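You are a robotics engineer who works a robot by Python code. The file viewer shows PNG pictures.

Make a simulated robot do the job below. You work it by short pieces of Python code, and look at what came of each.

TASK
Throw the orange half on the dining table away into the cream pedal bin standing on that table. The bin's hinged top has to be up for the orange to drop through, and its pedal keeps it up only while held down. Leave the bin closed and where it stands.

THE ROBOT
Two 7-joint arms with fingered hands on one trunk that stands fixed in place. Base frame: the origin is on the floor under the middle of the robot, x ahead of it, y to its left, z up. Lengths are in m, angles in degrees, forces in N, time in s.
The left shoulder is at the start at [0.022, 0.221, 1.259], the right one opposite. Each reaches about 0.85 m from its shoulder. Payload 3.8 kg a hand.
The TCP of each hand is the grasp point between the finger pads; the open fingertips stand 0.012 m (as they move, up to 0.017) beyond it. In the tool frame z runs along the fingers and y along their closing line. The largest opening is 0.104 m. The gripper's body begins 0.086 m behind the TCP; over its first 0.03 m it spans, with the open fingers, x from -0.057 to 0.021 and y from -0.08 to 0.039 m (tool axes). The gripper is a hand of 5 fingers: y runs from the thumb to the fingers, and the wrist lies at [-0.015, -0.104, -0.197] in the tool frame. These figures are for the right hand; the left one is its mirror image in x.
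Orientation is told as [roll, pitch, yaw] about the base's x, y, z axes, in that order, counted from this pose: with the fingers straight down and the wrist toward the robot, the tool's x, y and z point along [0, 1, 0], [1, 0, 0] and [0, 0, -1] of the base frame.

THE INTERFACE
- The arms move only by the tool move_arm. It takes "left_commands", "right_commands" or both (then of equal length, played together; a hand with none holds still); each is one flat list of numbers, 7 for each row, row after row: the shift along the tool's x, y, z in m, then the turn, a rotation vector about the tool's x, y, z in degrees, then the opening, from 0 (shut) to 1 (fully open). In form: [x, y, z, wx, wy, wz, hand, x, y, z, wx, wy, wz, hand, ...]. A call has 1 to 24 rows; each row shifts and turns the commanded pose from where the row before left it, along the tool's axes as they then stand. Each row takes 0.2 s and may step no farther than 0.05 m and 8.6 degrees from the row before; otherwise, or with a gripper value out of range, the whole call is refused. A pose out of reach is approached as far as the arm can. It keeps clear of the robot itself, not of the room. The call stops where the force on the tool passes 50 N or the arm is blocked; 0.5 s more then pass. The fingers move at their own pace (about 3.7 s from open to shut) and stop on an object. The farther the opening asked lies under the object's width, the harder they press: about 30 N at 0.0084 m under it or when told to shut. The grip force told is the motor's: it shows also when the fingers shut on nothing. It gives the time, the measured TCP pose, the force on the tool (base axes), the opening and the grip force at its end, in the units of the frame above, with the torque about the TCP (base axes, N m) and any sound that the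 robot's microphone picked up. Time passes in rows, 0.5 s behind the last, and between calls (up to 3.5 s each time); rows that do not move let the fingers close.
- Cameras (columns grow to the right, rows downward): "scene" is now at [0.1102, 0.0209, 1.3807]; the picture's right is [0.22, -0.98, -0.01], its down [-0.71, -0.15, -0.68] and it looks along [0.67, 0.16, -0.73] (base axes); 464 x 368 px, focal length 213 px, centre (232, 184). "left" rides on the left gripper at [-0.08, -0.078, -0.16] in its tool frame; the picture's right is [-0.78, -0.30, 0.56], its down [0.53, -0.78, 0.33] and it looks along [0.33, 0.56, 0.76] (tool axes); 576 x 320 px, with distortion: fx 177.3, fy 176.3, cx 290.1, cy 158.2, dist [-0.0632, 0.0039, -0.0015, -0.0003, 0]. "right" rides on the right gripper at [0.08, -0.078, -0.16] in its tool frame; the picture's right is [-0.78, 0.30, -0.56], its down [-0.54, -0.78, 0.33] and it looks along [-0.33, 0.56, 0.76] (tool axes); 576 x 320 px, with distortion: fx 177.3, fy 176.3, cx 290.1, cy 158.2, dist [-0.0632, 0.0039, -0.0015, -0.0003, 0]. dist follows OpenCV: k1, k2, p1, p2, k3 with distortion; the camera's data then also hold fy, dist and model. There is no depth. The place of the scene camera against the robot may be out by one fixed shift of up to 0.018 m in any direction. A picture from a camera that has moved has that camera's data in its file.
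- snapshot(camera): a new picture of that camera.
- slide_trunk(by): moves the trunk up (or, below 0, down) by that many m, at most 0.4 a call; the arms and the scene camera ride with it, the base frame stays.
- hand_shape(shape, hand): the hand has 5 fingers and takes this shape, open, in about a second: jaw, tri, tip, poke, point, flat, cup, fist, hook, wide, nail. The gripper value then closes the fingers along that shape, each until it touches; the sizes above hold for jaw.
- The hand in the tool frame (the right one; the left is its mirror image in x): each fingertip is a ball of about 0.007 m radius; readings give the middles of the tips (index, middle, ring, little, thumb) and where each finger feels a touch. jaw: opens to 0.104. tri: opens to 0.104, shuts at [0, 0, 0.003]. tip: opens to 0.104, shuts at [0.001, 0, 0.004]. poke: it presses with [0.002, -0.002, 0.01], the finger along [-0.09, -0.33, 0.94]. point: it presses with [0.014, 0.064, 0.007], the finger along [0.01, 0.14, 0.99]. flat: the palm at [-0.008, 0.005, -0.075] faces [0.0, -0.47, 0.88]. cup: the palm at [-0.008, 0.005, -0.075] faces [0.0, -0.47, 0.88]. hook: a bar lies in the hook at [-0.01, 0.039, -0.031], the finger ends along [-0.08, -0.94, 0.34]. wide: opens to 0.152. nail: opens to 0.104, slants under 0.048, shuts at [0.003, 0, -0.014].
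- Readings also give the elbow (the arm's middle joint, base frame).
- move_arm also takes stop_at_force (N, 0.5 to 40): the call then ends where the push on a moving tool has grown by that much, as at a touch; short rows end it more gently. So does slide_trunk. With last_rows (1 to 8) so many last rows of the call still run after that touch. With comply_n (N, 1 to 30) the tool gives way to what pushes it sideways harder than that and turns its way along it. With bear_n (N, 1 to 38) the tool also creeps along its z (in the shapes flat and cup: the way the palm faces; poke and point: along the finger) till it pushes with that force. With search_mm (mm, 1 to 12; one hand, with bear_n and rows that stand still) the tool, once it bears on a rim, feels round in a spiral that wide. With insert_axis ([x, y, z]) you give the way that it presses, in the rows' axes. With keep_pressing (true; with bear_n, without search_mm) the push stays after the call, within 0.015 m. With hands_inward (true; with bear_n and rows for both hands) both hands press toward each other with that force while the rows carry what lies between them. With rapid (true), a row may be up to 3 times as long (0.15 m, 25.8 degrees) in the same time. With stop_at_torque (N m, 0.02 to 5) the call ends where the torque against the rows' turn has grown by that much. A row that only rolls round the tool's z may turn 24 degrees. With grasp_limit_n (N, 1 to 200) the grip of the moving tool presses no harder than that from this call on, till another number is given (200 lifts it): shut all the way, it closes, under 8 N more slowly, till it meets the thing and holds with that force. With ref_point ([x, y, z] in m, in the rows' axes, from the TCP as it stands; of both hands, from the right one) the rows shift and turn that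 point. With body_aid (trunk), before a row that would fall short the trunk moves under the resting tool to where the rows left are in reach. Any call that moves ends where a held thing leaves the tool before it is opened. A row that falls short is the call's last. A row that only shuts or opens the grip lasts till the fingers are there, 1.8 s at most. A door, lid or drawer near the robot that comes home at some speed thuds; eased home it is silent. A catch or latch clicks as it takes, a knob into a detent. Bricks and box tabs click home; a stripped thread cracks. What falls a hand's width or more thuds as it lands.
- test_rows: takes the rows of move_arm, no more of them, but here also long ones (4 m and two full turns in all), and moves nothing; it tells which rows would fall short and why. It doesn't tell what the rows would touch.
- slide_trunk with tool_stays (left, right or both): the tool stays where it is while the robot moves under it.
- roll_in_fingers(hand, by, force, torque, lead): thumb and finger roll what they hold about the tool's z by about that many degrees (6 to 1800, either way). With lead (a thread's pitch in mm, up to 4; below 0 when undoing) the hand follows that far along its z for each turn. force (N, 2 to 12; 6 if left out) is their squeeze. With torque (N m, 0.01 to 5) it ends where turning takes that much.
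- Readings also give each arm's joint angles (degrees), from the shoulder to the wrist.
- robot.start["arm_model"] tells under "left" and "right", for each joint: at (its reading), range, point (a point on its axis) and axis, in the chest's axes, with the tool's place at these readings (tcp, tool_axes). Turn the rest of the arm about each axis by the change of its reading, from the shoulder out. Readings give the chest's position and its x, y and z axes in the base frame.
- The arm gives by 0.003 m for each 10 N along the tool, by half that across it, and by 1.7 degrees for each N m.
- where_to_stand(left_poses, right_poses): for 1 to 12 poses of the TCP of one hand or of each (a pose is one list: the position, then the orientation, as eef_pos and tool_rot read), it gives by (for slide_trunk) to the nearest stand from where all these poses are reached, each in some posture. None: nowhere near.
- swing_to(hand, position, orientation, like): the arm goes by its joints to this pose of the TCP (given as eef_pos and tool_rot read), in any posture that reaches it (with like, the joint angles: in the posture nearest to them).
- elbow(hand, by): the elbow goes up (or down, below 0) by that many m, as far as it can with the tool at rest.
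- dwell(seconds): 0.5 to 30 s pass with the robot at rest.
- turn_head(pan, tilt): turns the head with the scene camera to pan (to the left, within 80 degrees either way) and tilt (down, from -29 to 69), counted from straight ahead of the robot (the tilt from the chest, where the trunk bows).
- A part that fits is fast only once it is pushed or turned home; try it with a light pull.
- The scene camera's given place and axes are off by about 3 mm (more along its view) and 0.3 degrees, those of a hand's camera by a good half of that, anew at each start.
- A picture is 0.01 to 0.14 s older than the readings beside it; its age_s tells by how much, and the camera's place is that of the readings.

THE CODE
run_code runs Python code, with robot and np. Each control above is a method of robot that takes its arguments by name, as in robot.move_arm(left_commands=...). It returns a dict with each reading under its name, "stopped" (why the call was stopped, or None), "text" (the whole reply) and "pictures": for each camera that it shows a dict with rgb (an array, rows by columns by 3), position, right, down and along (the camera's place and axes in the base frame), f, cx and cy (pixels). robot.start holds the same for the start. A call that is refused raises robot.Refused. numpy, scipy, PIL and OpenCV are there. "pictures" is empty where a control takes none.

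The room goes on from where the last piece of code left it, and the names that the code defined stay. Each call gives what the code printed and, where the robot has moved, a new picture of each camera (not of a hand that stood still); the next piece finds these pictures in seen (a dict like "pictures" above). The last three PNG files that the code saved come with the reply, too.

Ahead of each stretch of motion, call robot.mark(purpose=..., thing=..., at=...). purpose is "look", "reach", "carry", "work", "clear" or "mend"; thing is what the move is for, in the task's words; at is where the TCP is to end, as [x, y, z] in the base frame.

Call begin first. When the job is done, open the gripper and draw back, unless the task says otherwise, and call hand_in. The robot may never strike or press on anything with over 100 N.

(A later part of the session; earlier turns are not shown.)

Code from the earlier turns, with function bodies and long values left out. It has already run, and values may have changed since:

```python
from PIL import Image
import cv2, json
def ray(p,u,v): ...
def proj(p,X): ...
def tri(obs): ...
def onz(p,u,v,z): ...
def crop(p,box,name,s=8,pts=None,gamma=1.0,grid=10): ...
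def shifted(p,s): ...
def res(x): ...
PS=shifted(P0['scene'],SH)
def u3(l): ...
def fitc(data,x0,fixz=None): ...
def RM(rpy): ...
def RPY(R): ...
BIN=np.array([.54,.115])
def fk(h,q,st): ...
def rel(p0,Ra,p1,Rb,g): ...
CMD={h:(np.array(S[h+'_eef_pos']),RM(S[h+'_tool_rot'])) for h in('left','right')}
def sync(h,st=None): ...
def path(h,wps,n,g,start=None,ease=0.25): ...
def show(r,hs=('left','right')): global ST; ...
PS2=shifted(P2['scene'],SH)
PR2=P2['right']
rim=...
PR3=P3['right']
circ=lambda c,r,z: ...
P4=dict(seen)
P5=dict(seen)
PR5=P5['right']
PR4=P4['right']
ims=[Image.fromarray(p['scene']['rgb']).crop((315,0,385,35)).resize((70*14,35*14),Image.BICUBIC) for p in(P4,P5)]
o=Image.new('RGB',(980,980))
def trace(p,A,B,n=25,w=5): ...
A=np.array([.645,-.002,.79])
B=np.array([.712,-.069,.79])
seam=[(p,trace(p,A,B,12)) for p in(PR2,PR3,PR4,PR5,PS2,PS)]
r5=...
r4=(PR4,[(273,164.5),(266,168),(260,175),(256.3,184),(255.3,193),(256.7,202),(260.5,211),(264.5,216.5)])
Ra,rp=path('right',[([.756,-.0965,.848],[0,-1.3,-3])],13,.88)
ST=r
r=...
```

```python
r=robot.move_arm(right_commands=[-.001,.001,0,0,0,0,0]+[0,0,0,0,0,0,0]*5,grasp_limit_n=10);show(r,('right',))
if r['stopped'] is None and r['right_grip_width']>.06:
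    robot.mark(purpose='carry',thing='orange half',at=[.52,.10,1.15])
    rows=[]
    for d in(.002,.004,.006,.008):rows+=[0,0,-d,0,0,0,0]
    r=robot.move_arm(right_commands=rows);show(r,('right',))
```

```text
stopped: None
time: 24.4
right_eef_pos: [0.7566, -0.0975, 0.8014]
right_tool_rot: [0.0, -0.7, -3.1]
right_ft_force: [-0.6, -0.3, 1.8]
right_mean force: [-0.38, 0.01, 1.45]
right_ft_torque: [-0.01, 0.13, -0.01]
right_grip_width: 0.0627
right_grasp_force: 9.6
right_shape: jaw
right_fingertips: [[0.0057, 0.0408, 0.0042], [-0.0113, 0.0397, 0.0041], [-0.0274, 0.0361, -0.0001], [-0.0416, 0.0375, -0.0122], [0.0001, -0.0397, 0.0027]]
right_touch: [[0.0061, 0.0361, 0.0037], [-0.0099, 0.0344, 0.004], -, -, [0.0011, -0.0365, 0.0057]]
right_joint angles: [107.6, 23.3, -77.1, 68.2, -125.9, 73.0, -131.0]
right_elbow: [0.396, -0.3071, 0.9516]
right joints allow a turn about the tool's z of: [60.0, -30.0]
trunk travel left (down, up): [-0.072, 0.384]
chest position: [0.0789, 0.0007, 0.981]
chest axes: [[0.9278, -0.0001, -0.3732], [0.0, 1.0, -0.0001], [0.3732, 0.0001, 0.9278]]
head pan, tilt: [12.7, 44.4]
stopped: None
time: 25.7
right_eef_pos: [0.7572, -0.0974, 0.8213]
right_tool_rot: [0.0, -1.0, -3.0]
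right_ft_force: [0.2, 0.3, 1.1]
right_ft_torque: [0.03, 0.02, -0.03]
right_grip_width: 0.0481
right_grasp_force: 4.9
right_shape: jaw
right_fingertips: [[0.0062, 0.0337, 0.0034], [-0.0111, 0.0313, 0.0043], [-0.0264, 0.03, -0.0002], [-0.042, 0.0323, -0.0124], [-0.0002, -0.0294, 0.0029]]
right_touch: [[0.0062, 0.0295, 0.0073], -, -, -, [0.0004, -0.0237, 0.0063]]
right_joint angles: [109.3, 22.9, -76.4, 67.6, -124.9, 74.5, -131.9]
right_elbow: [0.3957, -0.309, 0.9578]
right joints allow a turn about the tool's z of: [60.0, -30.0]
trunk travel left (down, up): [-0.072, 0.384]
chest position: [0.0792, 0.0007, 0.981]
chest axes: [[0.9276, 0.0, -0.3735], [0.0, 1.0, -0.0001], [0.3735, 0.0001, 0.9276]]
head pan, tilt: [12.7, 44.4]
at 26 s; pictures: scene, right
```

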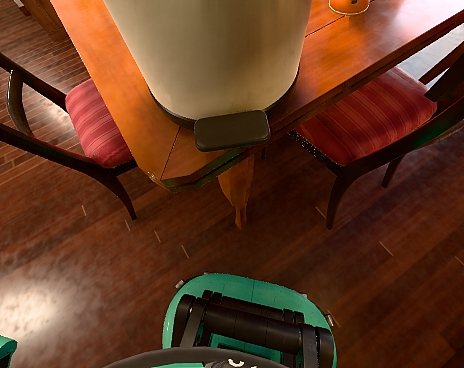

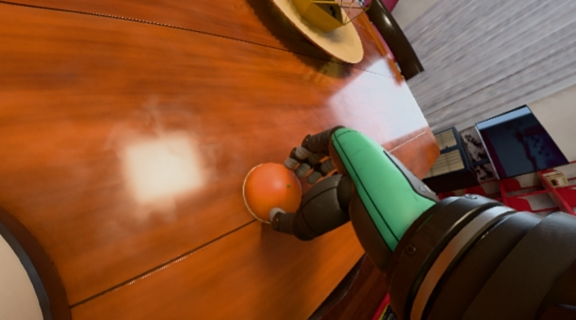

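```python
P6=dict(seen);PR6=P6['right']
r=robot.dwell(seconds=0.5);show(r,('right',))
PR7=robot.snapshot(camera='right')['pictures']['right'];PS7=robot.snapshot(camera='scene')['pictures']['scene']
crop(PR6,(225,125,345,250),'a.png',8,grid=5,gamma=.7,pts=proj(PR6,np.vstack([circ([.7587,-.0951],.0376,.793),[[.7574,-.0955,.8287]]])))
crop(PR7,(225,125,345,250),'b.png',8,grid=5,gamma=.7,pts=proj(PR7,np.vstack([circ([.7587,-.0951],.0376,.793),[[.7574,-.0955,.8287]]])))
ims=[Image.fromarray(p['rgb']).crop((315,0,385,25)).resize((70*14,25*14),Image.BICUBIC) for p in(P5['scene'],P6['scene'],PS7)]
o=Image.new('RGB',(980,1050))
for i,m in enumerate(ims):o.paste(m,(0,350*i))
o.save('c.png')
```

```text
stopped: None
time: 26.2
right_eef_pos: [0.7575, -0.0975, 0.8217]
right_tool_rot: [0.1, -1.0, -3.0]
right_ft_force: [0.6, -0.4, 3.2]
right_mean force: [0.7, 0.28, 1.44]
right_ft_torque: [0.05, 0.03, 0.0]
right_grip_width: 0.0451
right_grasp_force: 5.8
right_shape: jaw
right_fingertips: [[0.0074, 0.0318, 0.0039], [-0.0112, 0.031, 0.0044], [-0.0274, 0.0259, 0.0008], [-0.0421, 0.0284, -0.012], [-0.0002, -0.0294, 0.0029]]
right_touch: [[0.0059, 0.028, 0.0068], [-0.0081, 0.0263, 0.0066], -, -, [0.0008, -0.0245, 0.0061]]
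right_joint angles: [109.3, 22.9, -76.4, 67.6, -124.9, 74.5, -131.9]
right_elbow: [0.3957, -0.309, 0.9578]
trunk travel left (down, up): [-0.072, 0.384]
chest position: [0.0792, 0.0007, 0.981]
chest axes: [[0.9277, 0.0, -0.3734], [0.0, 1.0, -0.0001], [0.3734, 0.0001, 0.9277]]
head pan, tilt: [12.7, 44.4]
at 26 s; pictures: scene, right, a.png, b.png, c.png
```

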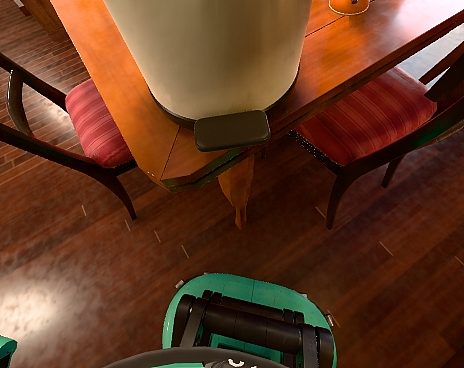

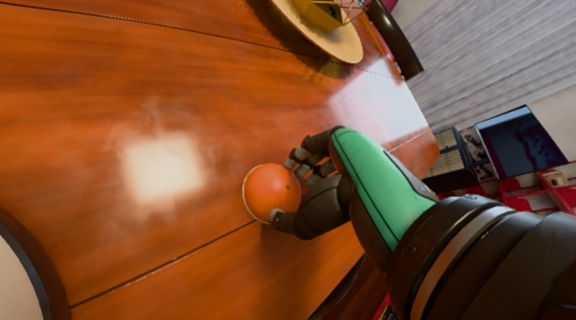

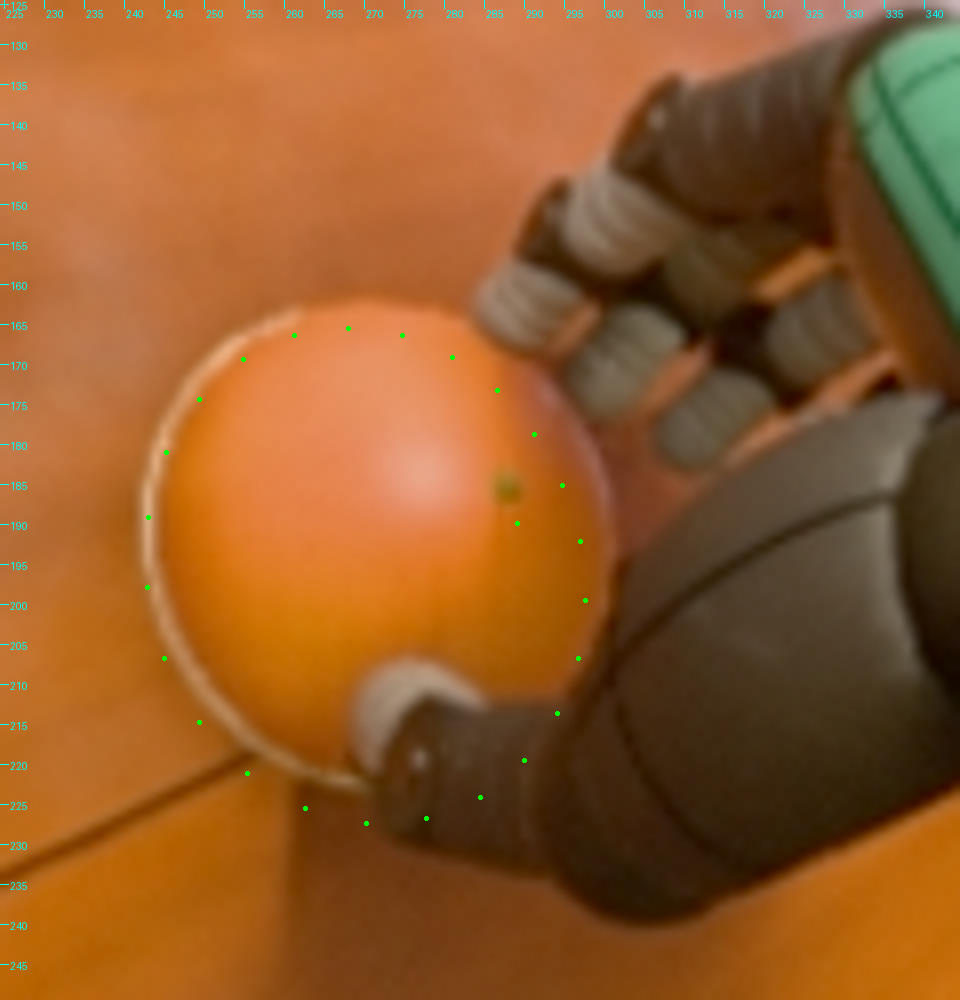

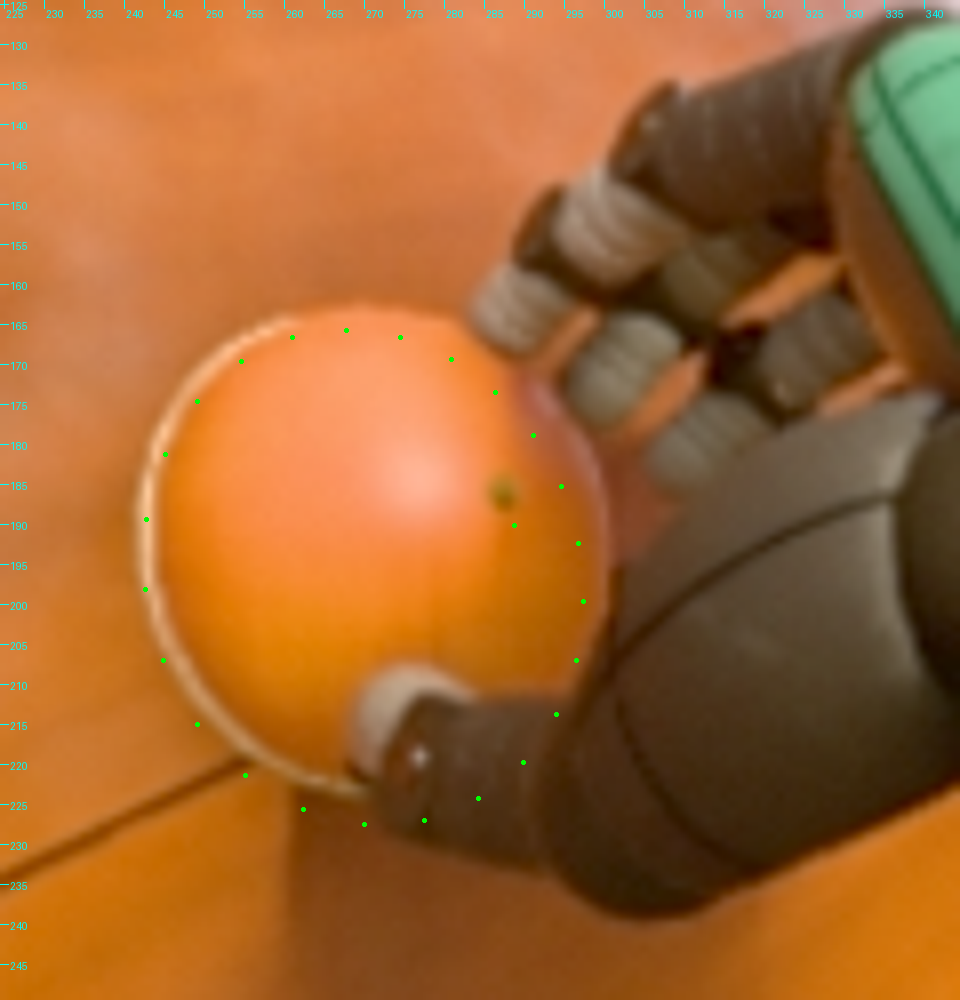

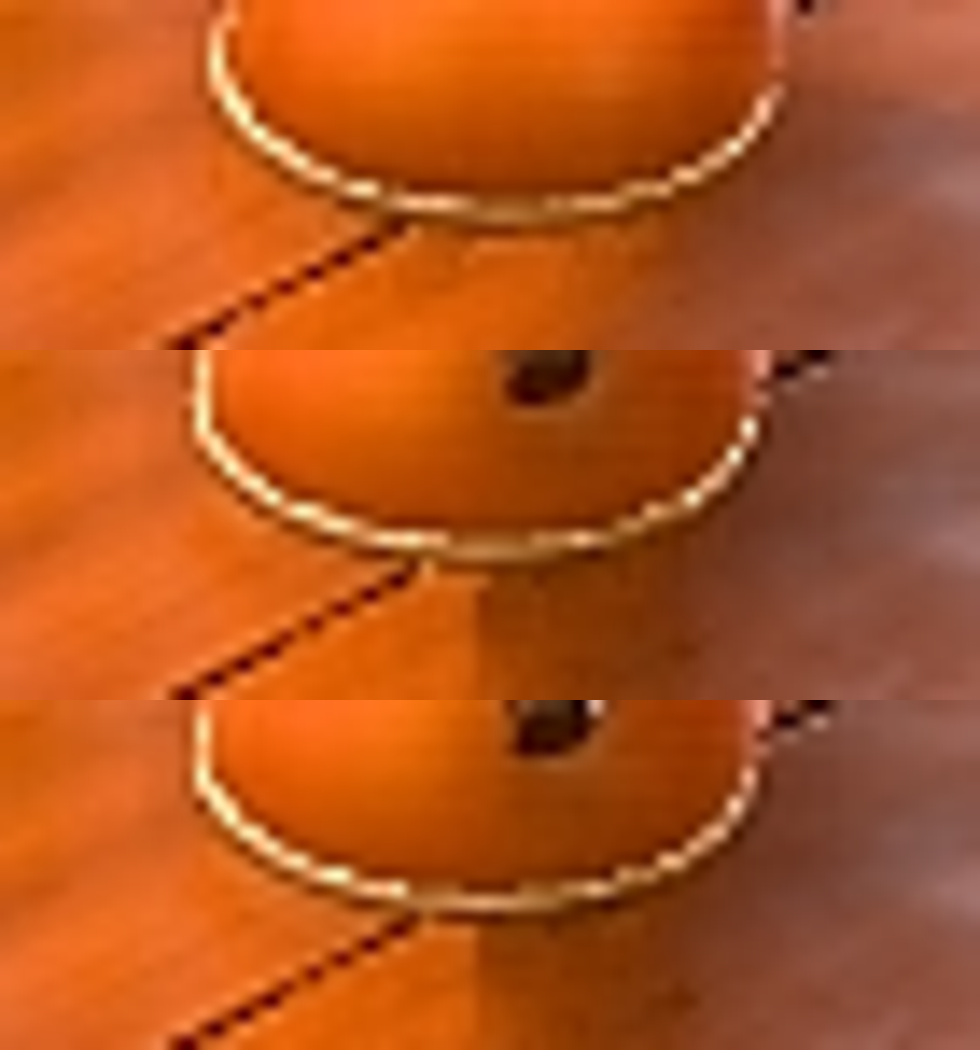

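```python
def brief(r,h='right'):
    global ST;ST=r
    print('t',r['time'],'stop',r['stopped'],'pos',r[h+'_eef_pos'],'rot',r[h+'_tool_rot'],'F',r[h+'_ft_force'],'mean',r.get(h+'_mean force'),'T',r[h+'_ft_torque'],'w',r[h+'_grip_width'],'g',r[h+'_grasp_force'],'\n  tips',r[h+'_fingertips'],'\n  touch',r.get(h+'_touch'),[l for l in r['text'].splitlines() if 'sound' in l or 'heard' in l])
r=robot.move_arm(right_commands=[0,0,0,0,0,0,0]*4);brief(r)
r=robot.move_arm(right_commands=[0,0,0,0,0,0,0]*4,grasp_limit_n=18);brief(r)
r=robot.dwell(seconds=0.6);brief(r)
```

```text
t 27.0 stop None pos [0.7574, -0.0974, 0.8217] rot [0.0, -1.0, -3.0] F [0.4, -0.1, 2.7] mean [0.97, 0.45, 1.99] T [-0.01, -0.03, -0.01] w 0.0448 g 4.9 
  tips [[0.0074, 0.0318, 0.0039], [-0.0112, 0.031, 0.0044], [-0.0274, 0.0259, 0.0008], [-0.0421, 0.0284, -0.012], [-0.0002, -0.0294, 0.0029]] 
  touch [[0.0052, 0.0282, 0.0068], [-0.0074, 0.0261, 0.007], None, None, [0.0005, -0.0241, 0.0057]] []
t 27.9 stop None pos [0.7574, -0.0974, 0.8216] rot [0.0, -1.0, -3.0] F [-0.1, 0.8, 1.6] mean [1.07, -0.11, 2.43] T [-0.01, -0.03, 0.03] w 0.0449 g 4.7 
  tips [[0.0054, 0.0312, 0.0038], [-0.0114, 0.0297, 0.0033], [-0.0274, 0.0253, 0.0], [-0.0421, 0.0284, -0.012], [-0.0002, -0.0294, 0.0029]] 
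  touch [[0.0065, 0.0285, 0.0071], [-0.0076, 0.0267, 0.0087], None, None, [0.0003, -0.0234, 0.006]] []
t 28.5 stop None pos [0.7574, -0.0974, 0.8216] rot [0.0, -1.0, -3.0] F [2.1, -0.4, 1.8] mean [1.15, 0.11, 2.19] T [-0.02, 0.0, 0.01] w 0.0449 g 5.4 
  tips [[0.0054, 0.0312, 0.0038], [-0.0114, 0.0297, 0.0033], [-0.0274, 0.0253, 0.0], [-0.0421, 0.0284, -0.012], [-0.0002, -0.0294, 0.0029]] 
  touch [[0.0063, 0.0282, 0.0075], [-0.0081, 0.0271, 0.008], None, None, [0.0009, -0.0236, 0.0061]] []
at 29 s; pictures: scene
```

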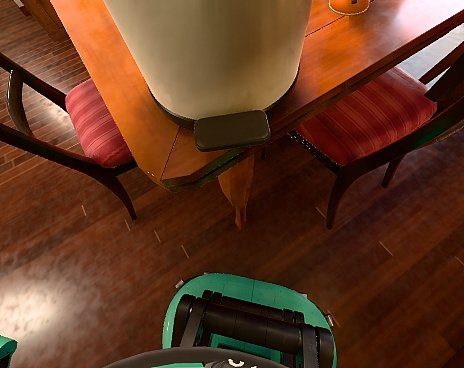

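```python
r7=(PR7,[(261,164.5),(254,168),(247,174.5),(243,183),(241.7,192),(243,202),(247,211),(253,218),(261,222.5),(269,224)])
c=fitc({'r':r7},[.755,-.087,.79,.036],.793)[0];print(c,onz(PR7,287.2,186.2,.8287))
robot.mark(purpose='mend',thing='orange half',at=[.761,-.094,.800])
sync('right')
tx,ty=c[0]-.001,c[1]
Ra,rp=path('right',[([tx,ty,.820],[0,-1,-3])],4,.82)
Rb,rp=path('right',[([tx,ty,.804],[0,-1,-3])],5,.82,start=rp[-1])
r=robot.move_arm(right_commands=[0,0,0,0,0,0,.82]*2+Ra+Rb,grasp_limit_n=200);brief(r)
r=robot.move_arm(right_commands=[0,0,.001,0,0,0,.82]*9,stop_at_force=3.5);brief(r)
```

```text
[ 0.7604 -0.0921  0.7728  0.0367] [ 0.7606 -0.0923  0.8287]
right max step 0.0018 0.0
right max step 0.0039 0.0
t 32.1 stop None pos [0.7608, -0.0921, 0.8031] rot [0.0, -1.0, -3.0] F [0.5, -0.3, -0.4] mean None T [-0.02, 0.03, 0.01] w 0.0877 g 0.1 
  tips [[0.0064, 0.0497, 0.0046], [-0.0109, 0.0501, 0.0035], [-0.0272, 0.05, 0.0013], [-0.0435, 0.0514, -0.0166], [0.0, -0.0516, 0.0027]] 
  touch None []
t 33.6 stop stopped in row 5 (right hand): the force on the tool changed by as much as was asked; the commanded pose now lies on the row's line, as far along as the tool got pos [0.7586, -0.0907, 0.8026] rot [0.0, -0.7, -3.0] F [-1.5, -0.7, 3.7] mean None T [0.03, 0.19, 0.0] w 0.0823 g 8.6 
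  tips [[0.0061, 0.043, 0.0051], [-0.0111, 0.0471, 0.0035], [-0.0272, 0.05, 0.0013], [-0.0435, 0.0514, -0.0166], [0.0007, -0.0407, 0.0043]] 
  touch [[0.0057, 0.0373, 0.0063], None, None, None, [0.0031, -0.0451, 0.0109]] []
at 34 s; pictures: scene, right
```

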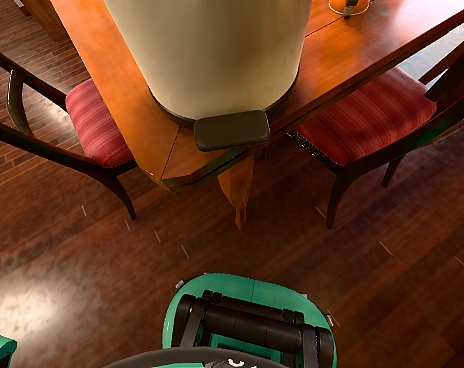

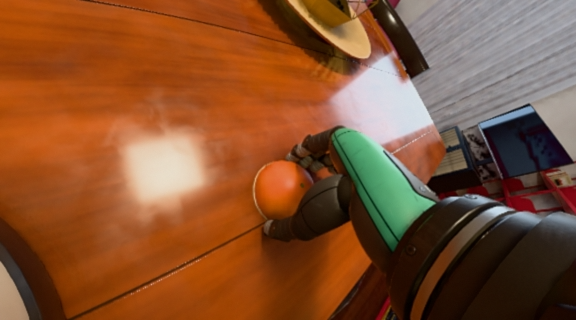

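```python
r=robot.move_arm(right_commands=[0,0,0,0,0,0,0]*7);brief(r)
P8=robot.snapshot(camera='right')['pictures']['right']
if r['stopped'] is None and r['right_grip_width']>.055 and r['right_grasp_force']>15:
    robot.mark(purpose='carry',thing='orange half',at=[.52,.10,1.15])
    rows=[]
    for d in(.001,.002,.003,.003,0,0):rows+=[0,0,-d,0,0,0,0]
    r=robot.move_arm(right_commands=rows);brief(r)
P9=robot.snapshot(camera='right')['pictures']['right']
crop(P8,(235,125,345,250),'a.png',7,grid=5,gamma=.7);crop(P9,(235,125,345,250),'b.png',7,grid=5,gamma=.7)
```

```text
t 35.4 stop None pos [0.7598, -0.0917, 0.802] rot [-0.1, -0.9, -3.1] F [0.1, -0.2, 1.9] mean [-0.63, -0.01, 3.29] T [-0.03, 0.13, 0.05] w 0.054 g 30.0 
  tips [[0.0058, 0.0388, 0.0041], [-0.0111, 0.0384, 0.0034], [-0.0277, 0.032, 0.0005], [-0.0425, 0.0357, -0.0124], [0.0002, -0.0343, 0.0031]] 
  touch [[0.0054, 0.0362, 0.0049], [-0.01, 0.0349, 0.004], [-0.025, 0.0282, 0.0026], None, [0.0009, -0.0316, 0.0038]] []
at 35 s; pictures: scene, right, a.png, b.png
```

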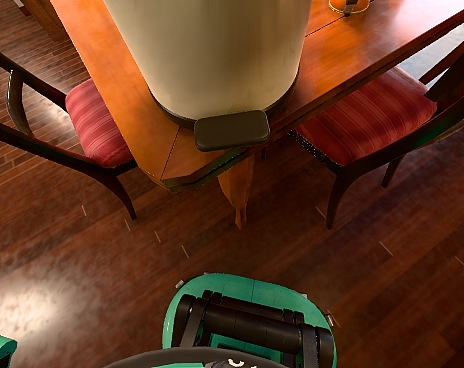

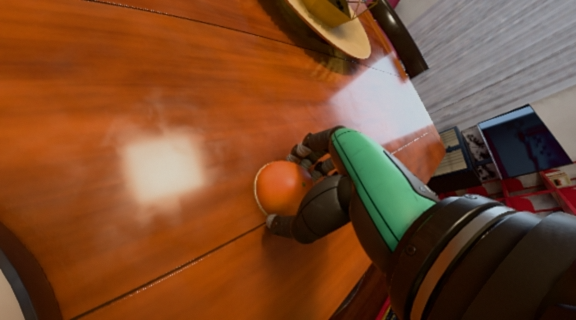

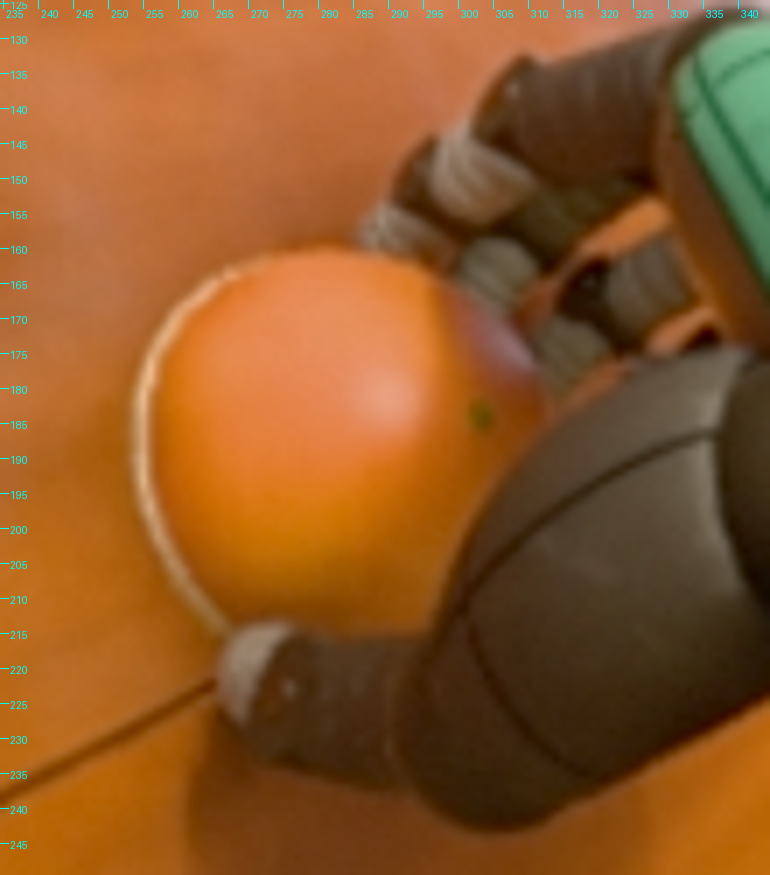

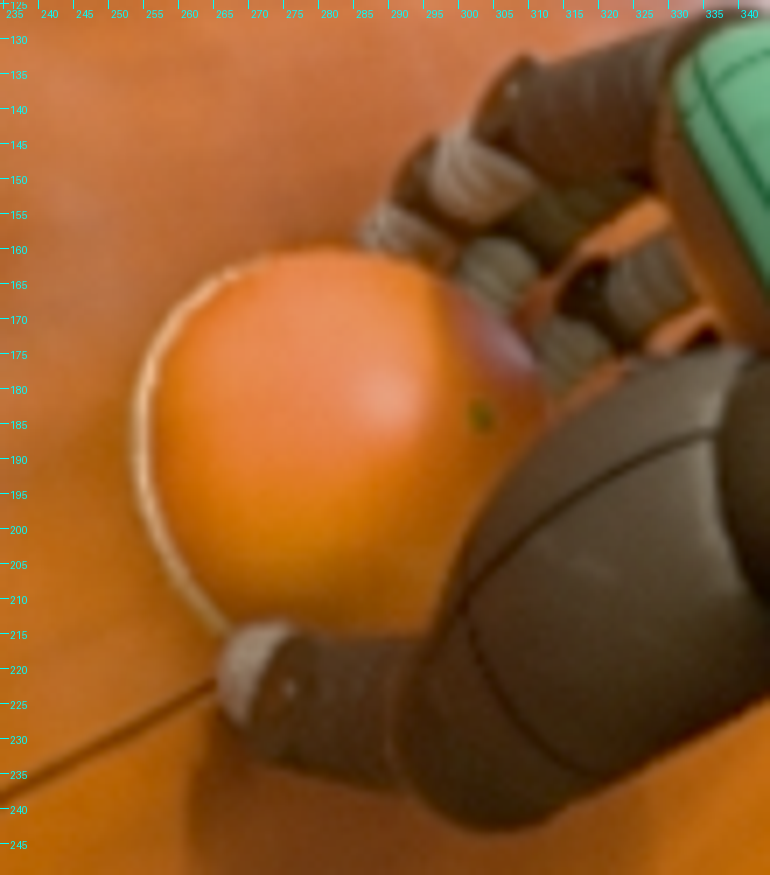

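```python
robot.mark(purpose='carry',thing='orange half',at=[.52,.10,1.15])
rows=[]
for d in(.001,.002,.003,.004,0,0):rows+=[0,0,-d,0,0,0,0]
r=robot.move_arm(right_commands=rows);brief(r)
P9=robot.snapshot(camera='right')['pictures']['right']
crop(P9,(235,125,345,250),'b.png',7,grid=5,gamma=.7)
```

```text
t 37.0 stop None pos [0.7587, -0.0912, 0.812] rot [-0.1, -1.0, -3.1] F [-0.7, -1.1, -0.5] mean [0.15, 0.11, -0.68] T [-0.01, -0.02, 0.0] w 0.053 g 29.5 
  tips [[0.0058, 0.0388, 0.0041], [-0.0111, 0.0384, 0.0034], [-0.0277, 0.032, 0.0005], [-0.0425, 0.0357, -0.0124], [-0.0008, -0.035, 0.0028]] 
  touch [[0.0063, 0.0356, 0.0052], [-0.01, 0.0348, 0.0042], [-0.0249, 0.0281, 0.003], None, [-0.0007, -0.0309, 0.0043]] []
at 37 s; pictures: scene, right, b.png
```

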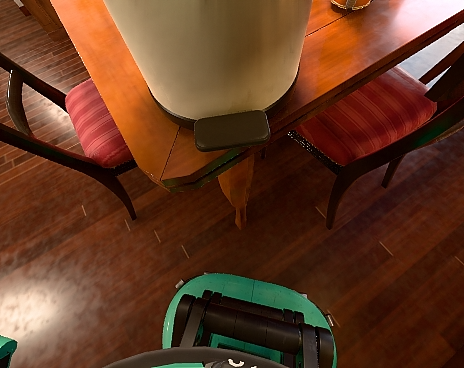

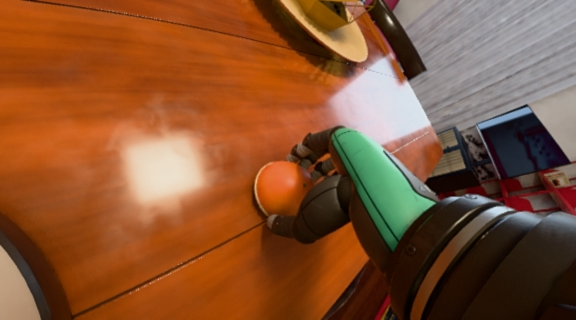

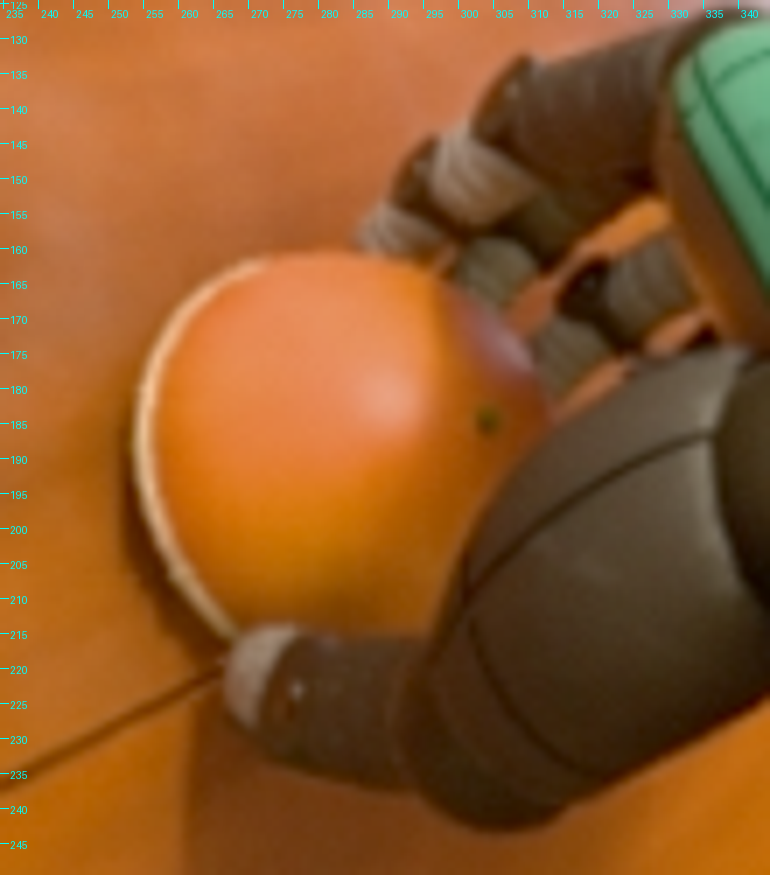

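```python
def stem(p,box=(296,177,312,193)):
    a=p['rgb'][box[1]:box[3],box[0]:box[2]].astype(np.float32);R=a[...,0]
    d=cv2.medianBlur(R.astype(np.uint8),7).astype(float)-R;d=np.clip(d-d.max()*.35,0,None)
    yy,xx=np.mgrid[box[1]:box[3],box[0]:box[2]];return np.round([(d*xx).sum()/d.sum(),(d*yy).sum()/d.sum()],2)
r=robot.dwell(seconds=1.5);brief(r)
P10=robot.snapshot(camera='right')['pictures']['right']
print(stem(P8),stem(P9),stem(P10))
crop(P10,(235,125,345,250),'b.png',7,grid=5,gamma=.7)
```

```text
t 38.5 stop None pos [0.7588, -0.0914, 0.8118] rot [-0.1, -1.0, -3.1] F [0.2, 0.4, -0.9] mean [-0.1, -0.11, -0.98] T [0.03, 0.05, 0.05] w 0.0529 g 29.8 
  tips [[0.0058, 0.0388, 0.0041], [-0.0111, 0.0384, 0.0034], [-0.0277, 0.032, 0.0005], [-0.0425, 0.0357, -0.0124], [0.0001, -0.035, 0.0034]] 
  touch [[0.0049, 0.0345, 0.0058], [-0.0104, 0.0347, 0.0045], [-0.0254, 0.0286, 0.003], None, [-0.0004, -0.0309, 0.0043]] []
[303.56 184.52] [304.06 184.86] [304.   184.77]
at 39 s; pictures: scene, b.png
```

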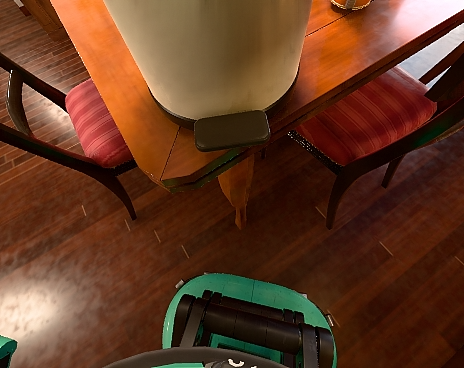

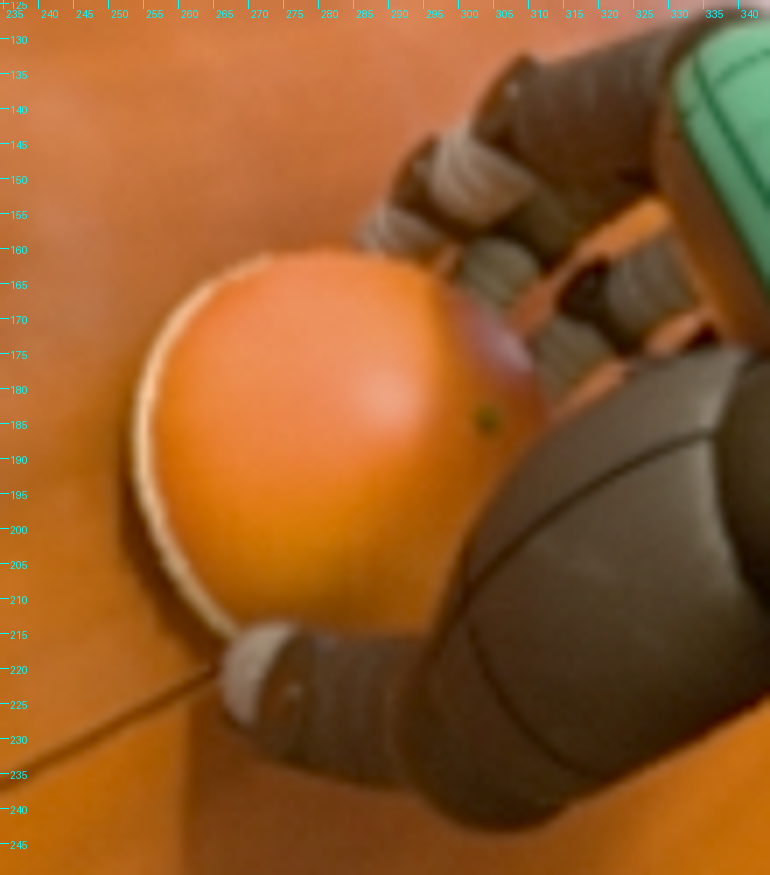

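```python
sync('right')
R4,rp=path('right',[([.748,-.103,.855],[0,-2,-3]),([.65,-.165,.965],[0,-8,3])],12,0,ease=.4)
print([round(float(np.hypot(*((p+R@[.08,-.078,-.16])[:2]-BIN))-.126),3) for p,R in rp])
t=robot.test_rows(right_commands=R4)['text'];print(t)
if t.startswith('every row'):
    r=robot.move_arm(right_commands=R4);brief(r)
    print(stem(robot.snapshot(camera='right')['pictures']['right']))
    if r['stopped'] is None and r['right_grip_width']>.0515 and r['right_grasp_force']>25:
        r=robot.slide_trunk(by=0.25,tool_stays='left');show(r)
```

```text
right max step 0.0247 1.28
[0.061, 0.061, 0.06, 0.059, 0.057, 0.056, 0.057, 0.06, 0.066, 0.072, 0.077, 0.079]
every row is in reach
right fingertips at the last pose, as now bent (base frame): [[0.689, -0.158, 0.966], [0.69, -0.175, 0.966], [0.683, -0.192, 0.969], [0.685, -0.207, 0.981], [0.616, -0.168, 0.956]]
t 41.5 stop None pos [0.6508, -0.1669, 0.9636] rot [0.3, -8.0, 2.8] F [-0.9, 0.0, -1.0] mean None T [0.0, 0.0, 0.02] w 0.0529 g 29.9 
  tips [[0.0058, 0.0388, 0.0041], [-0.0111, 0.0384, 0.0034], [-0.0277, 0.032, 0.0005], [-0.0425, 0.0357, -0.0124], [0.0001, -0.035, 0.0034]] 
  touch [[0.0045, 0.0349, 0.0054], [-0.0107, 0.0353, 0.004], [-0.0259, 0.028, 0.0024], None, [-0.0005, -0.0307, 0.0038]] []
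[304.44 185.05]
stopped: None
time: 45.9
left_eef_pos: [0.4698, 0.3702, 1.0201]
left_tool_rot: [0.2, -14.9, 0.2]
left_ft_force: [0.0, 0.2, -0.4]
left_ft_torque: [-0.01, -0.04, -0.01]
left_grip_width: 0.1037
left_grasp_force: 0.1
left_shape: jaw
left_fingertips: [[-0.0063, 0.0577, 0.0031], [0.011, 0.0588, 0.0043], [0.0273, 0.0599, -0.0008], [0.0431, 0.0573, -0.0184], [0.0003, -0.0586, 0.0017]]
left_joint angles: [53.9, 96.7, -65.2, 124.5, 43.7, -35.6, 55.1]
left_elbow: [0.0251, 0.5122, 1.2646]
right_eef_pos: [0.6511, -0.1665, 1.213]
right_tool_rot: [-0.2, -8.5, 3.3]
right_ft_force: [-0.4, 0.5, -0.8]
right_ft_torque: [0.01, -0.02, 0.01]
right_grip_width: 0.0529
right_grasp_force: 30.4
right_shape: jaw
right_fingertips: [[0.0047, 0.039, 0.0044], [-0.0111, 0.0384, 0.0034], [-0.0273, 0.0313, -0.0003], [-0.0425, 0.0357, -0.0124], [0.0001, -0.035, 0.0034]]
right_touch: [[0.0048, 0.0354, 0.0055], [-0.01, 0.0347, 0.0039], [-0.0253, 0.0281, 0.002], -, [-0.0003, -0.0303, 0.0042]]
right_joint angles: [98.6, 37.3, -74.6, 79.2, -117.2, 73.4, -141.5]
right_elbow: [0.2708, -0.3735, 1.2828]
trunk travel left (down, up): [-0.322, 0.134]
chest position: [-0.0159, -0.0009, 1.2512]
chest axes: [[0.9988, 0.0, -0.0493], [0.0, 1.0, 0.0], [0.0493, 0.0, 0.9988]]
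head pan, tilt: [12.7, 44.4]
at 46 s; pictures: scene, right
```

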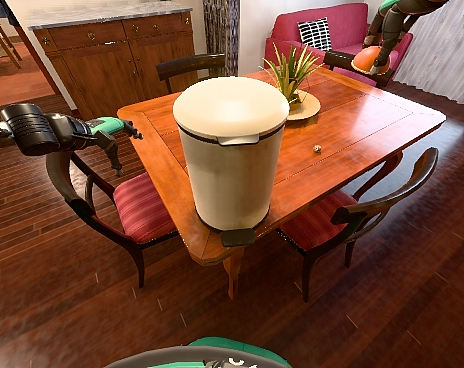

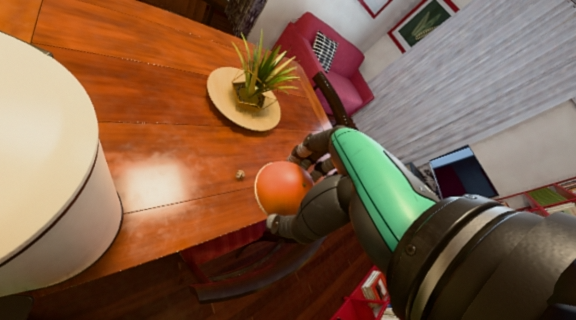

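```python
print(stem(seen['right']))
robot.mark(purpose='reach',thing='pedal of the cream pedal bin',at=[.394,.066,.845])
r=robot.hand_shape(shape='poke',hand='left');show(r,('left',))
sync('left')
for rp_ in ([0,-20,0],[0,-25,0],[0,-20,10],[10,-20,-10],[15,-15,-25]):
    L2,lp=path('left',[([.385,.22,.96],[rp_[0]/2,-20,rp_[2]/2]),([.385,.066,.875],rp_)],12,1)
    print(rp_,robot.test_rows(left_commands=L2+rel(*lp[-1],[.394,.066,.81],lp[-1][1],1))['text'])
```

```text
[303.75 185.08]
stopped: None
time: 47.5
left_eef_pos: [0.4698, 0.3703, 1.0195]
left_tool_rot: [0.2, -15.0, 0.2]
left_ft_force: [-0.6, 0.2, 0.0]
left_ft_torque: [0.01, 0.0, 0.0]
left_grip_width: 0.0001
left_grasp_force: 0.0
left_shape: poke
left_fingertips: [[-0.0021, 0.0034, 0.0034], [0.0091, -0.0034, -0.0422], [0.0254, -0.0076, -0.0488], [0.0382, -0.009, -0.055], [-0.011, 0.0013, -0.0387]]
left_joint angles: [53.9, 96.8, -65.2, 124.6, 43.8, -35.7, 55.1]
left_elbow: [0.0251, 0.5122, 1.2646]
trunk travel left (down, up): [-0.322, 0.134]
chest position: [-0.0161, -0.0008, 1.2512]
chest axes: [[0.9988, 0.0, -0.0491], [0.0, 1.0, 0.0], [0.0491, 0.0, 0.9988]]
head pan, tilt: [12.7, 44.4]
left max step 0.0366 0.99
[0, -20, 0] left hand would fall short: row 5, 6, 7, 8 (row 5: joint 4 at its end (1 is at the shoulder); short by 0.005 m and 0.0 degrees; another posture of the arm reaches the last pose; with body_aid the robot looks for a place from which the rows are in reach)
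left fingertips at the last pose, as now bent (base frame): [[0.397, 0.064, 0.808], [0.376, 0.075, 0.849], [0.37, 0.091, 0.855], [0.366, 0.104, 0.859], [0.381, 0.056, 0.848]]
left max step 0.0366 1.03
[0, -25, 0] left hand would fall short: row 5, 6, 7, 8 (row 5: joint 4 at its end (1 is at the shoulder); short by 0.005 m and 0.0 degrees; another posture of the arm reaches the last pose; with body_aid the robot looks for a place from which the rows are in reach)
left fingertips at the last pose, as now bent (base frame): [[0.398, 0.064, 0.809], [0.373, 0.075, 0.848], [0.366, 0.091, 0.852], [0.362, 0.104, 0.857], [0.378, 0.056, 0.847]]
left max step 0.0366 1.37
[0, -20, 10] left hand would fall short: row 5, 6, 7, 8 (row 5: joint 4 at its end (1 is at the shoulder); short by 0.012 m and 1.0 degrees; another posture of the arm reaches the last pose; with body_aid the robot looks for a place from which the rows are in reach)
left fingertips at the last pose, as now bent (base frame): [[0.398, 0.065, 0.808], [0.375, 0.072, 0.85], [0.366, 0.087, 0.855], [0.36, 0.099, 0.86], [0.383, 0.054, 0.848]]
left max step 0.0366 1.54
[10, -20, -10] left hand would fall short: row 5, 6, 7, 8 (row 5: joint 4 at its end (1 is at the shoulder); short by 0.006 m and 0.0 degrees; another posture of the arm reaches the last pose; with body_aid the robot looks for a place from which the rows are in reach)
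left fingertips at the last pose, as now bent (base frame): [[0.397, 0.064, 0.808], [0.376, 0.071, 0.851], [0.372, 0.086, 0.858], [0.369, 0.098, 0.865], [0.379, 0.052, 0.846]]
left max step 0.0366 2.77
[15, -15, -25] left hand would fall short: row 6, 7 (row 6: joint 4 at its end (1 is at the shoulder); short by 0.032 m and 2.0 degrees; another posture of the arm reaches the last pose; with body_aid the robot looks for a place from which the rows are in reach)
left fingertips at the last pose, as now bent (base frame): [[0.397, 0.063, 0.808], [0.38, 0.07, 0.852], [0.379, 0.085, 0.861], [0.38, 0.097, 0.87], [0.378, 0.052, 0.845]]
at 48 s; pictures: scene, left
```

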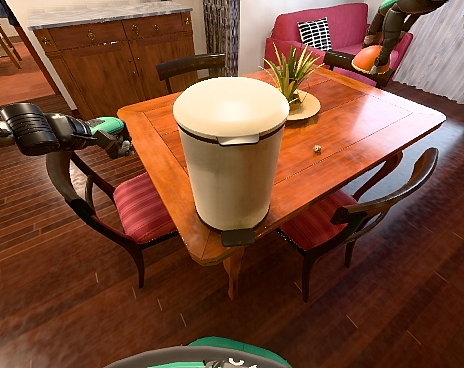

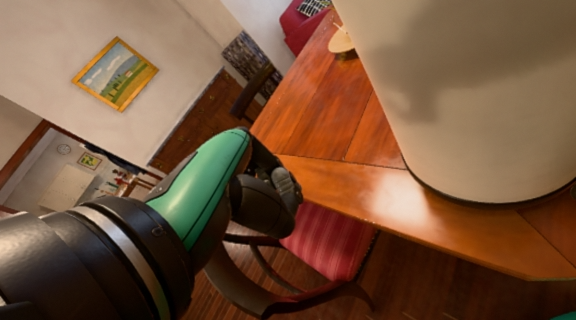

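```python
BIN=np.array([.5405,.116])
hp=np.array([[x,y,z] for x in(-.023,.02,.058) for y,z in((.041,-.04),(.041,-.07),(.03,-.015))]+[[-.002,.012,.004],[-.08,-.078,-.16]])
L2,lp=path('left',[([.395,.235,.915],[0,-24,2]),([.384,.067,.87],[0,-28,4])],13,1)
print([round(float((np.linalg.norm((p+hp@R.T)[:,:2]-BIN,axis=1)-.126).min()),3) for p,R in lp])
print(np.array([p for p,R in lp]).round(3))
t=robot.test_rows(left_commands=L2+rel(*lp[-1],[.39,.067,.80],lp[-1][1],1))['text'];print(t)
```

```text
left max step 0.0344 1.66
[0.103, 0.093, 0.078, 0.063, 0.05, 0.038, 0.027, 0.017, 0.011, 0.01, 0.013, 0.014, 0.015]
[[0.465 0.363 1.013]
 [0.455 0.35  1.   ]
 [0.44  0.329 0.98 ]
 [0.425 0.305 0.96 ]
 [0.412 0.28  0.942]
 [0.401 0.254 0.925]
 [0.393 0.226 0.911]
 [0.387 0.195 0.899]
 [0.385 0.163 0.89 ]
 [0.383 0.13  0.882]
 [0.384 0.099 0.876]
 [0.384 0.077 0.872]
 [0.384 0.067 0.87 ]]
every row is in reach
left fingertips at the last pose, as now bent (base frame): [[0.394, 0.065, 0.799], [0.366, 0.074, 0.837], [0.358, 0.09, 0.841], [0.353, 0.103, 0.845], [0.372, 0.056, 0.836]]
at 48 s; pictures: scene
```

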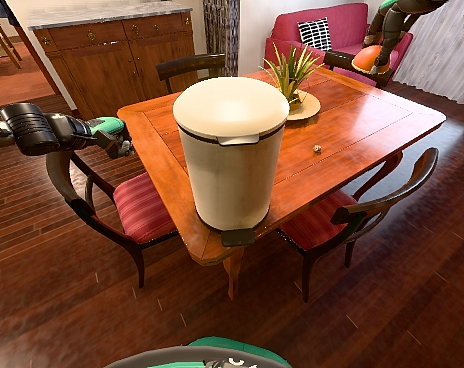

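```python
L2,lp=path('left',[([.385,.24,.905],[0,-25,2]),([.379,.066,.866],[0,-28,4])],13,1)
print([round(float((np.linalg.norm((p+hp@R.T)[:,:2]-BIN,axis=1)-.126).min()),3) for p,R in lp])
t=robot.test_rows(left_commands=L2)['text'];print(t)
if t.startswith('every row'):
    r=robot.move_arm(left_commands=L2);show(r,('left',));print(r['right_grip_width'],r['right_grasp_force'])
```

```text
left max step 0.0357 1.83
[0.104, 0.095, 0.082, 0.07, 0.06, 0.05, 0.039, 0.028, 0.02, 0.018, 0.019, 0.019, 0.02]
every row is in reach
left fingertips at the last pose, as now bent (base frame): [[0.383, 0.064, 0.865], [0.355, 0.073, 0.903], [0.347, 0.089, 0.907], [0.342, 0.102, 0.911], [0.361, 0.055, 0.902]]
stopped: None
time: 50.6
left_eef_pos: [0.3769, 0.0658, 0.8661]
left_tool_rot: [0.2, -28.1, 3.8]
left_ft_force: [-0.1, -0.2, -0.6]
left_ft_torque: [-0.03, 0.04, -0.04]
left_grip_width: 0.0001
left_grasp_force: 0.0
left_shape: poke
left_fingertips: [[-0.002, 0.0013, 0.0029], [0.0096, -0.0042, -0.0467], [0.0249, -0.0065, -0.0551], [0.0369, -0.0078, -0.062], [-0.0064, -0.0026, -0.0409]]
left_joint angles: [37.1, 40.9, -91.2, 124.3, -31.4, -88.4, 95.8]
left_elbow: [0.1587, 0.3878, 1.0521]
left joints allow a turn about the tool's z of: [120.0, -90.0]
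trunk travel left (down, up): [-0.322, 0.134]
chest position: [-0.0157, -0.0011, 1.2507]
chest axes: [[0.9988, 0.0, -0.0497], [0.0, 1.0, 0.0001], [0.0497, -0.0001, 0.9988]]
head pan, tilt: [12.7, 44.4]
0.0529 30.3
at 51 s; pictures: scene, left
```

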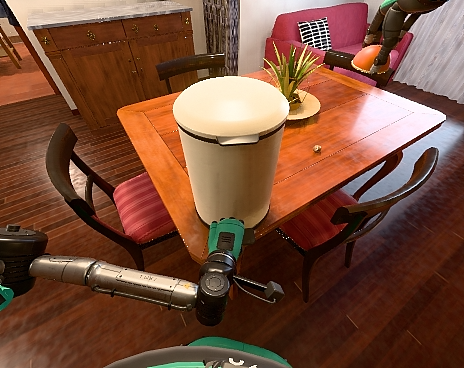

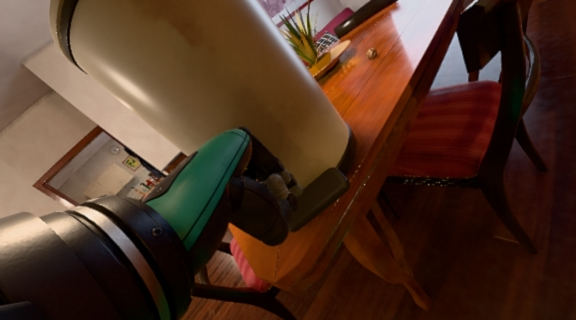

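```python
P11=dict(seen);PL11=P11['left']
ped=[onz(PS2,u,v,.832) for u,v in [(193.5,119.5),(263.5,108.3),(270,136),(196,147),(230.5,127.5)]]
tip=np.array(ST['left_eef_pos'])+RM(ST['left_tool_rot'])@ST['left_fingertips'][0]
crop(PL11,(235,115,375,255),'a.png',8,gamma=.5,pts=proj(PL11,np.vstack([ped,tip])))
print(proj(PL11,np.array(ped)))
```

```text
[[280.84838452 207.08391699]
 [331.60258659 164.36256947]
 [347.52709021 180.30514649]
 [287.10723492 229.07021562]
 [310.75932976 195.24233167]]
at 51 s; pictures: a.png
```

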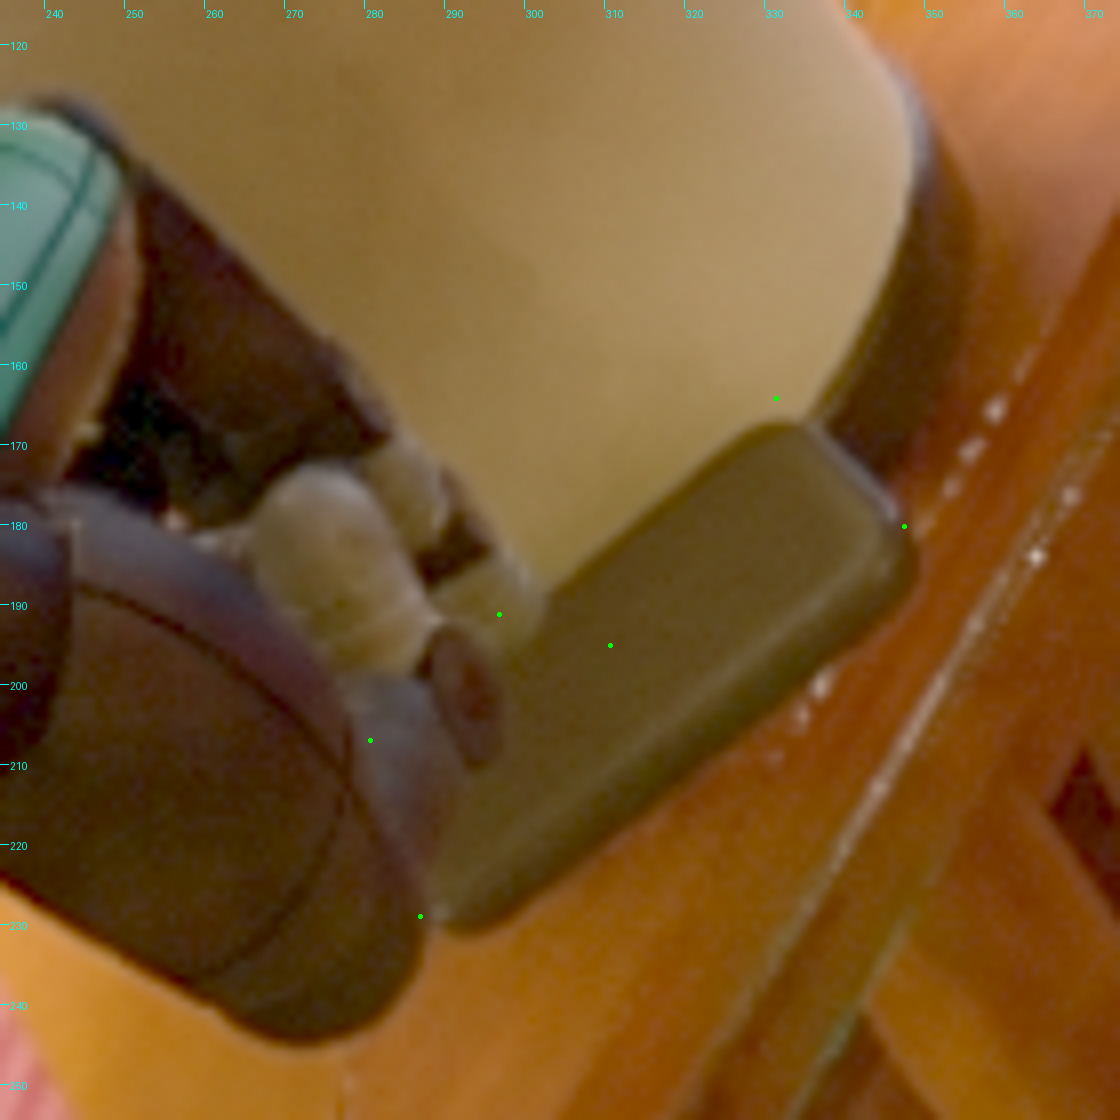

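```python
sync('left')
La,lp=path('left',[([.389,.0675,.854],[0,-28,4]),([.3935,.068,.842],[0,-28,4])],5,1,ease=.01)
R_=lp[-1][1];dn=list(R_.T@[0,0,-.003])+[0,0,0,1]
robot.mark(purpose='work',thing='pedal of the cream pedal bin',at=[.3935,.068,.812])
r=robot.move_arm(left_commands=La+dn*11,stop_at_force=18);brief(r,'left');print(r['right_grip_width'],r['right_grasp_force'])
```

```text
left max step 0.0062 0.08
t 53.5 stop stopped in row 11 (left hand): the force on the tool changed by as much as was asked; the commanded pose now lies on the row's line, as far along as the tool got pos [0.3972, 0.0669, 0.8423] rot [-0.7, -28.4, 4.1] F [0.6, 0.6, 4.2] mean None T [-0.02, -0.04, 0.01] w 0.0001 g 0.2 
  tips [[-0.002, 0.0013, 0.0029], [0.0096, -0.0042, -0.0467], [0.0249, -0.0065, -0.0551], [0.0369, -0.0078, -0.062], [-0.0064, -0.0026, -0.0409]] 
  touch [[-0.004, 0.0006, 0.0105], None, None, None, None] ['heard: thud']
0.0533 30.0
at 53 s; pictures: scene, left
```

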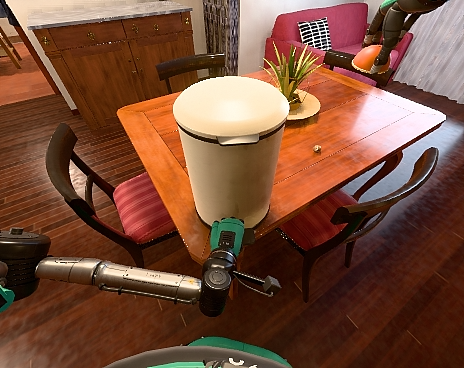

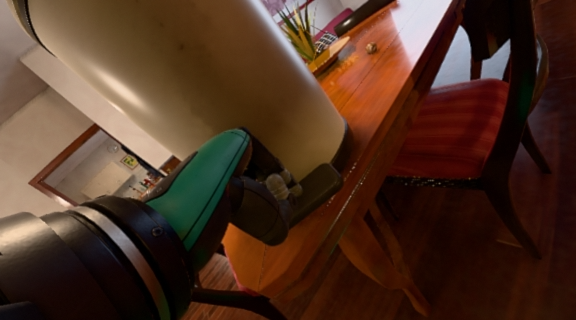

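```python
sync('left');R_=CMD['left'][1]
dn=list(R_.T@[-.0001,0,-.002])+[0,0,0,1]
r=robot.move_arm(left_commands=dn*11);brief(r,'left');print(r['right_grip_width'],r['right_grasp_force'])
```

```text
t 56.1 stop None pos [0.395, 0.0663, 0.8246] rot [-0.3, -28.7, 4.1] F [-0.5, 1.4, 13.6] mean None T [-0.06, -0.12, 0.01] w 0.0001 g 0.0 
  tips [[-0.002, 0.0013, 0.0029], [0.0096, -0.0042, -0.0467], [0.0249, -0.0065, -0.0551], [0.0369, -0.0078, -0.062], [-0.0064, -0.0026, -0.0409]] 
  touch [[-0.0043, 0.0041, 0.0105], None, None, None, None] ['heard: click']
0.0533 29.7
at 56 s; pictures: scene, left
```

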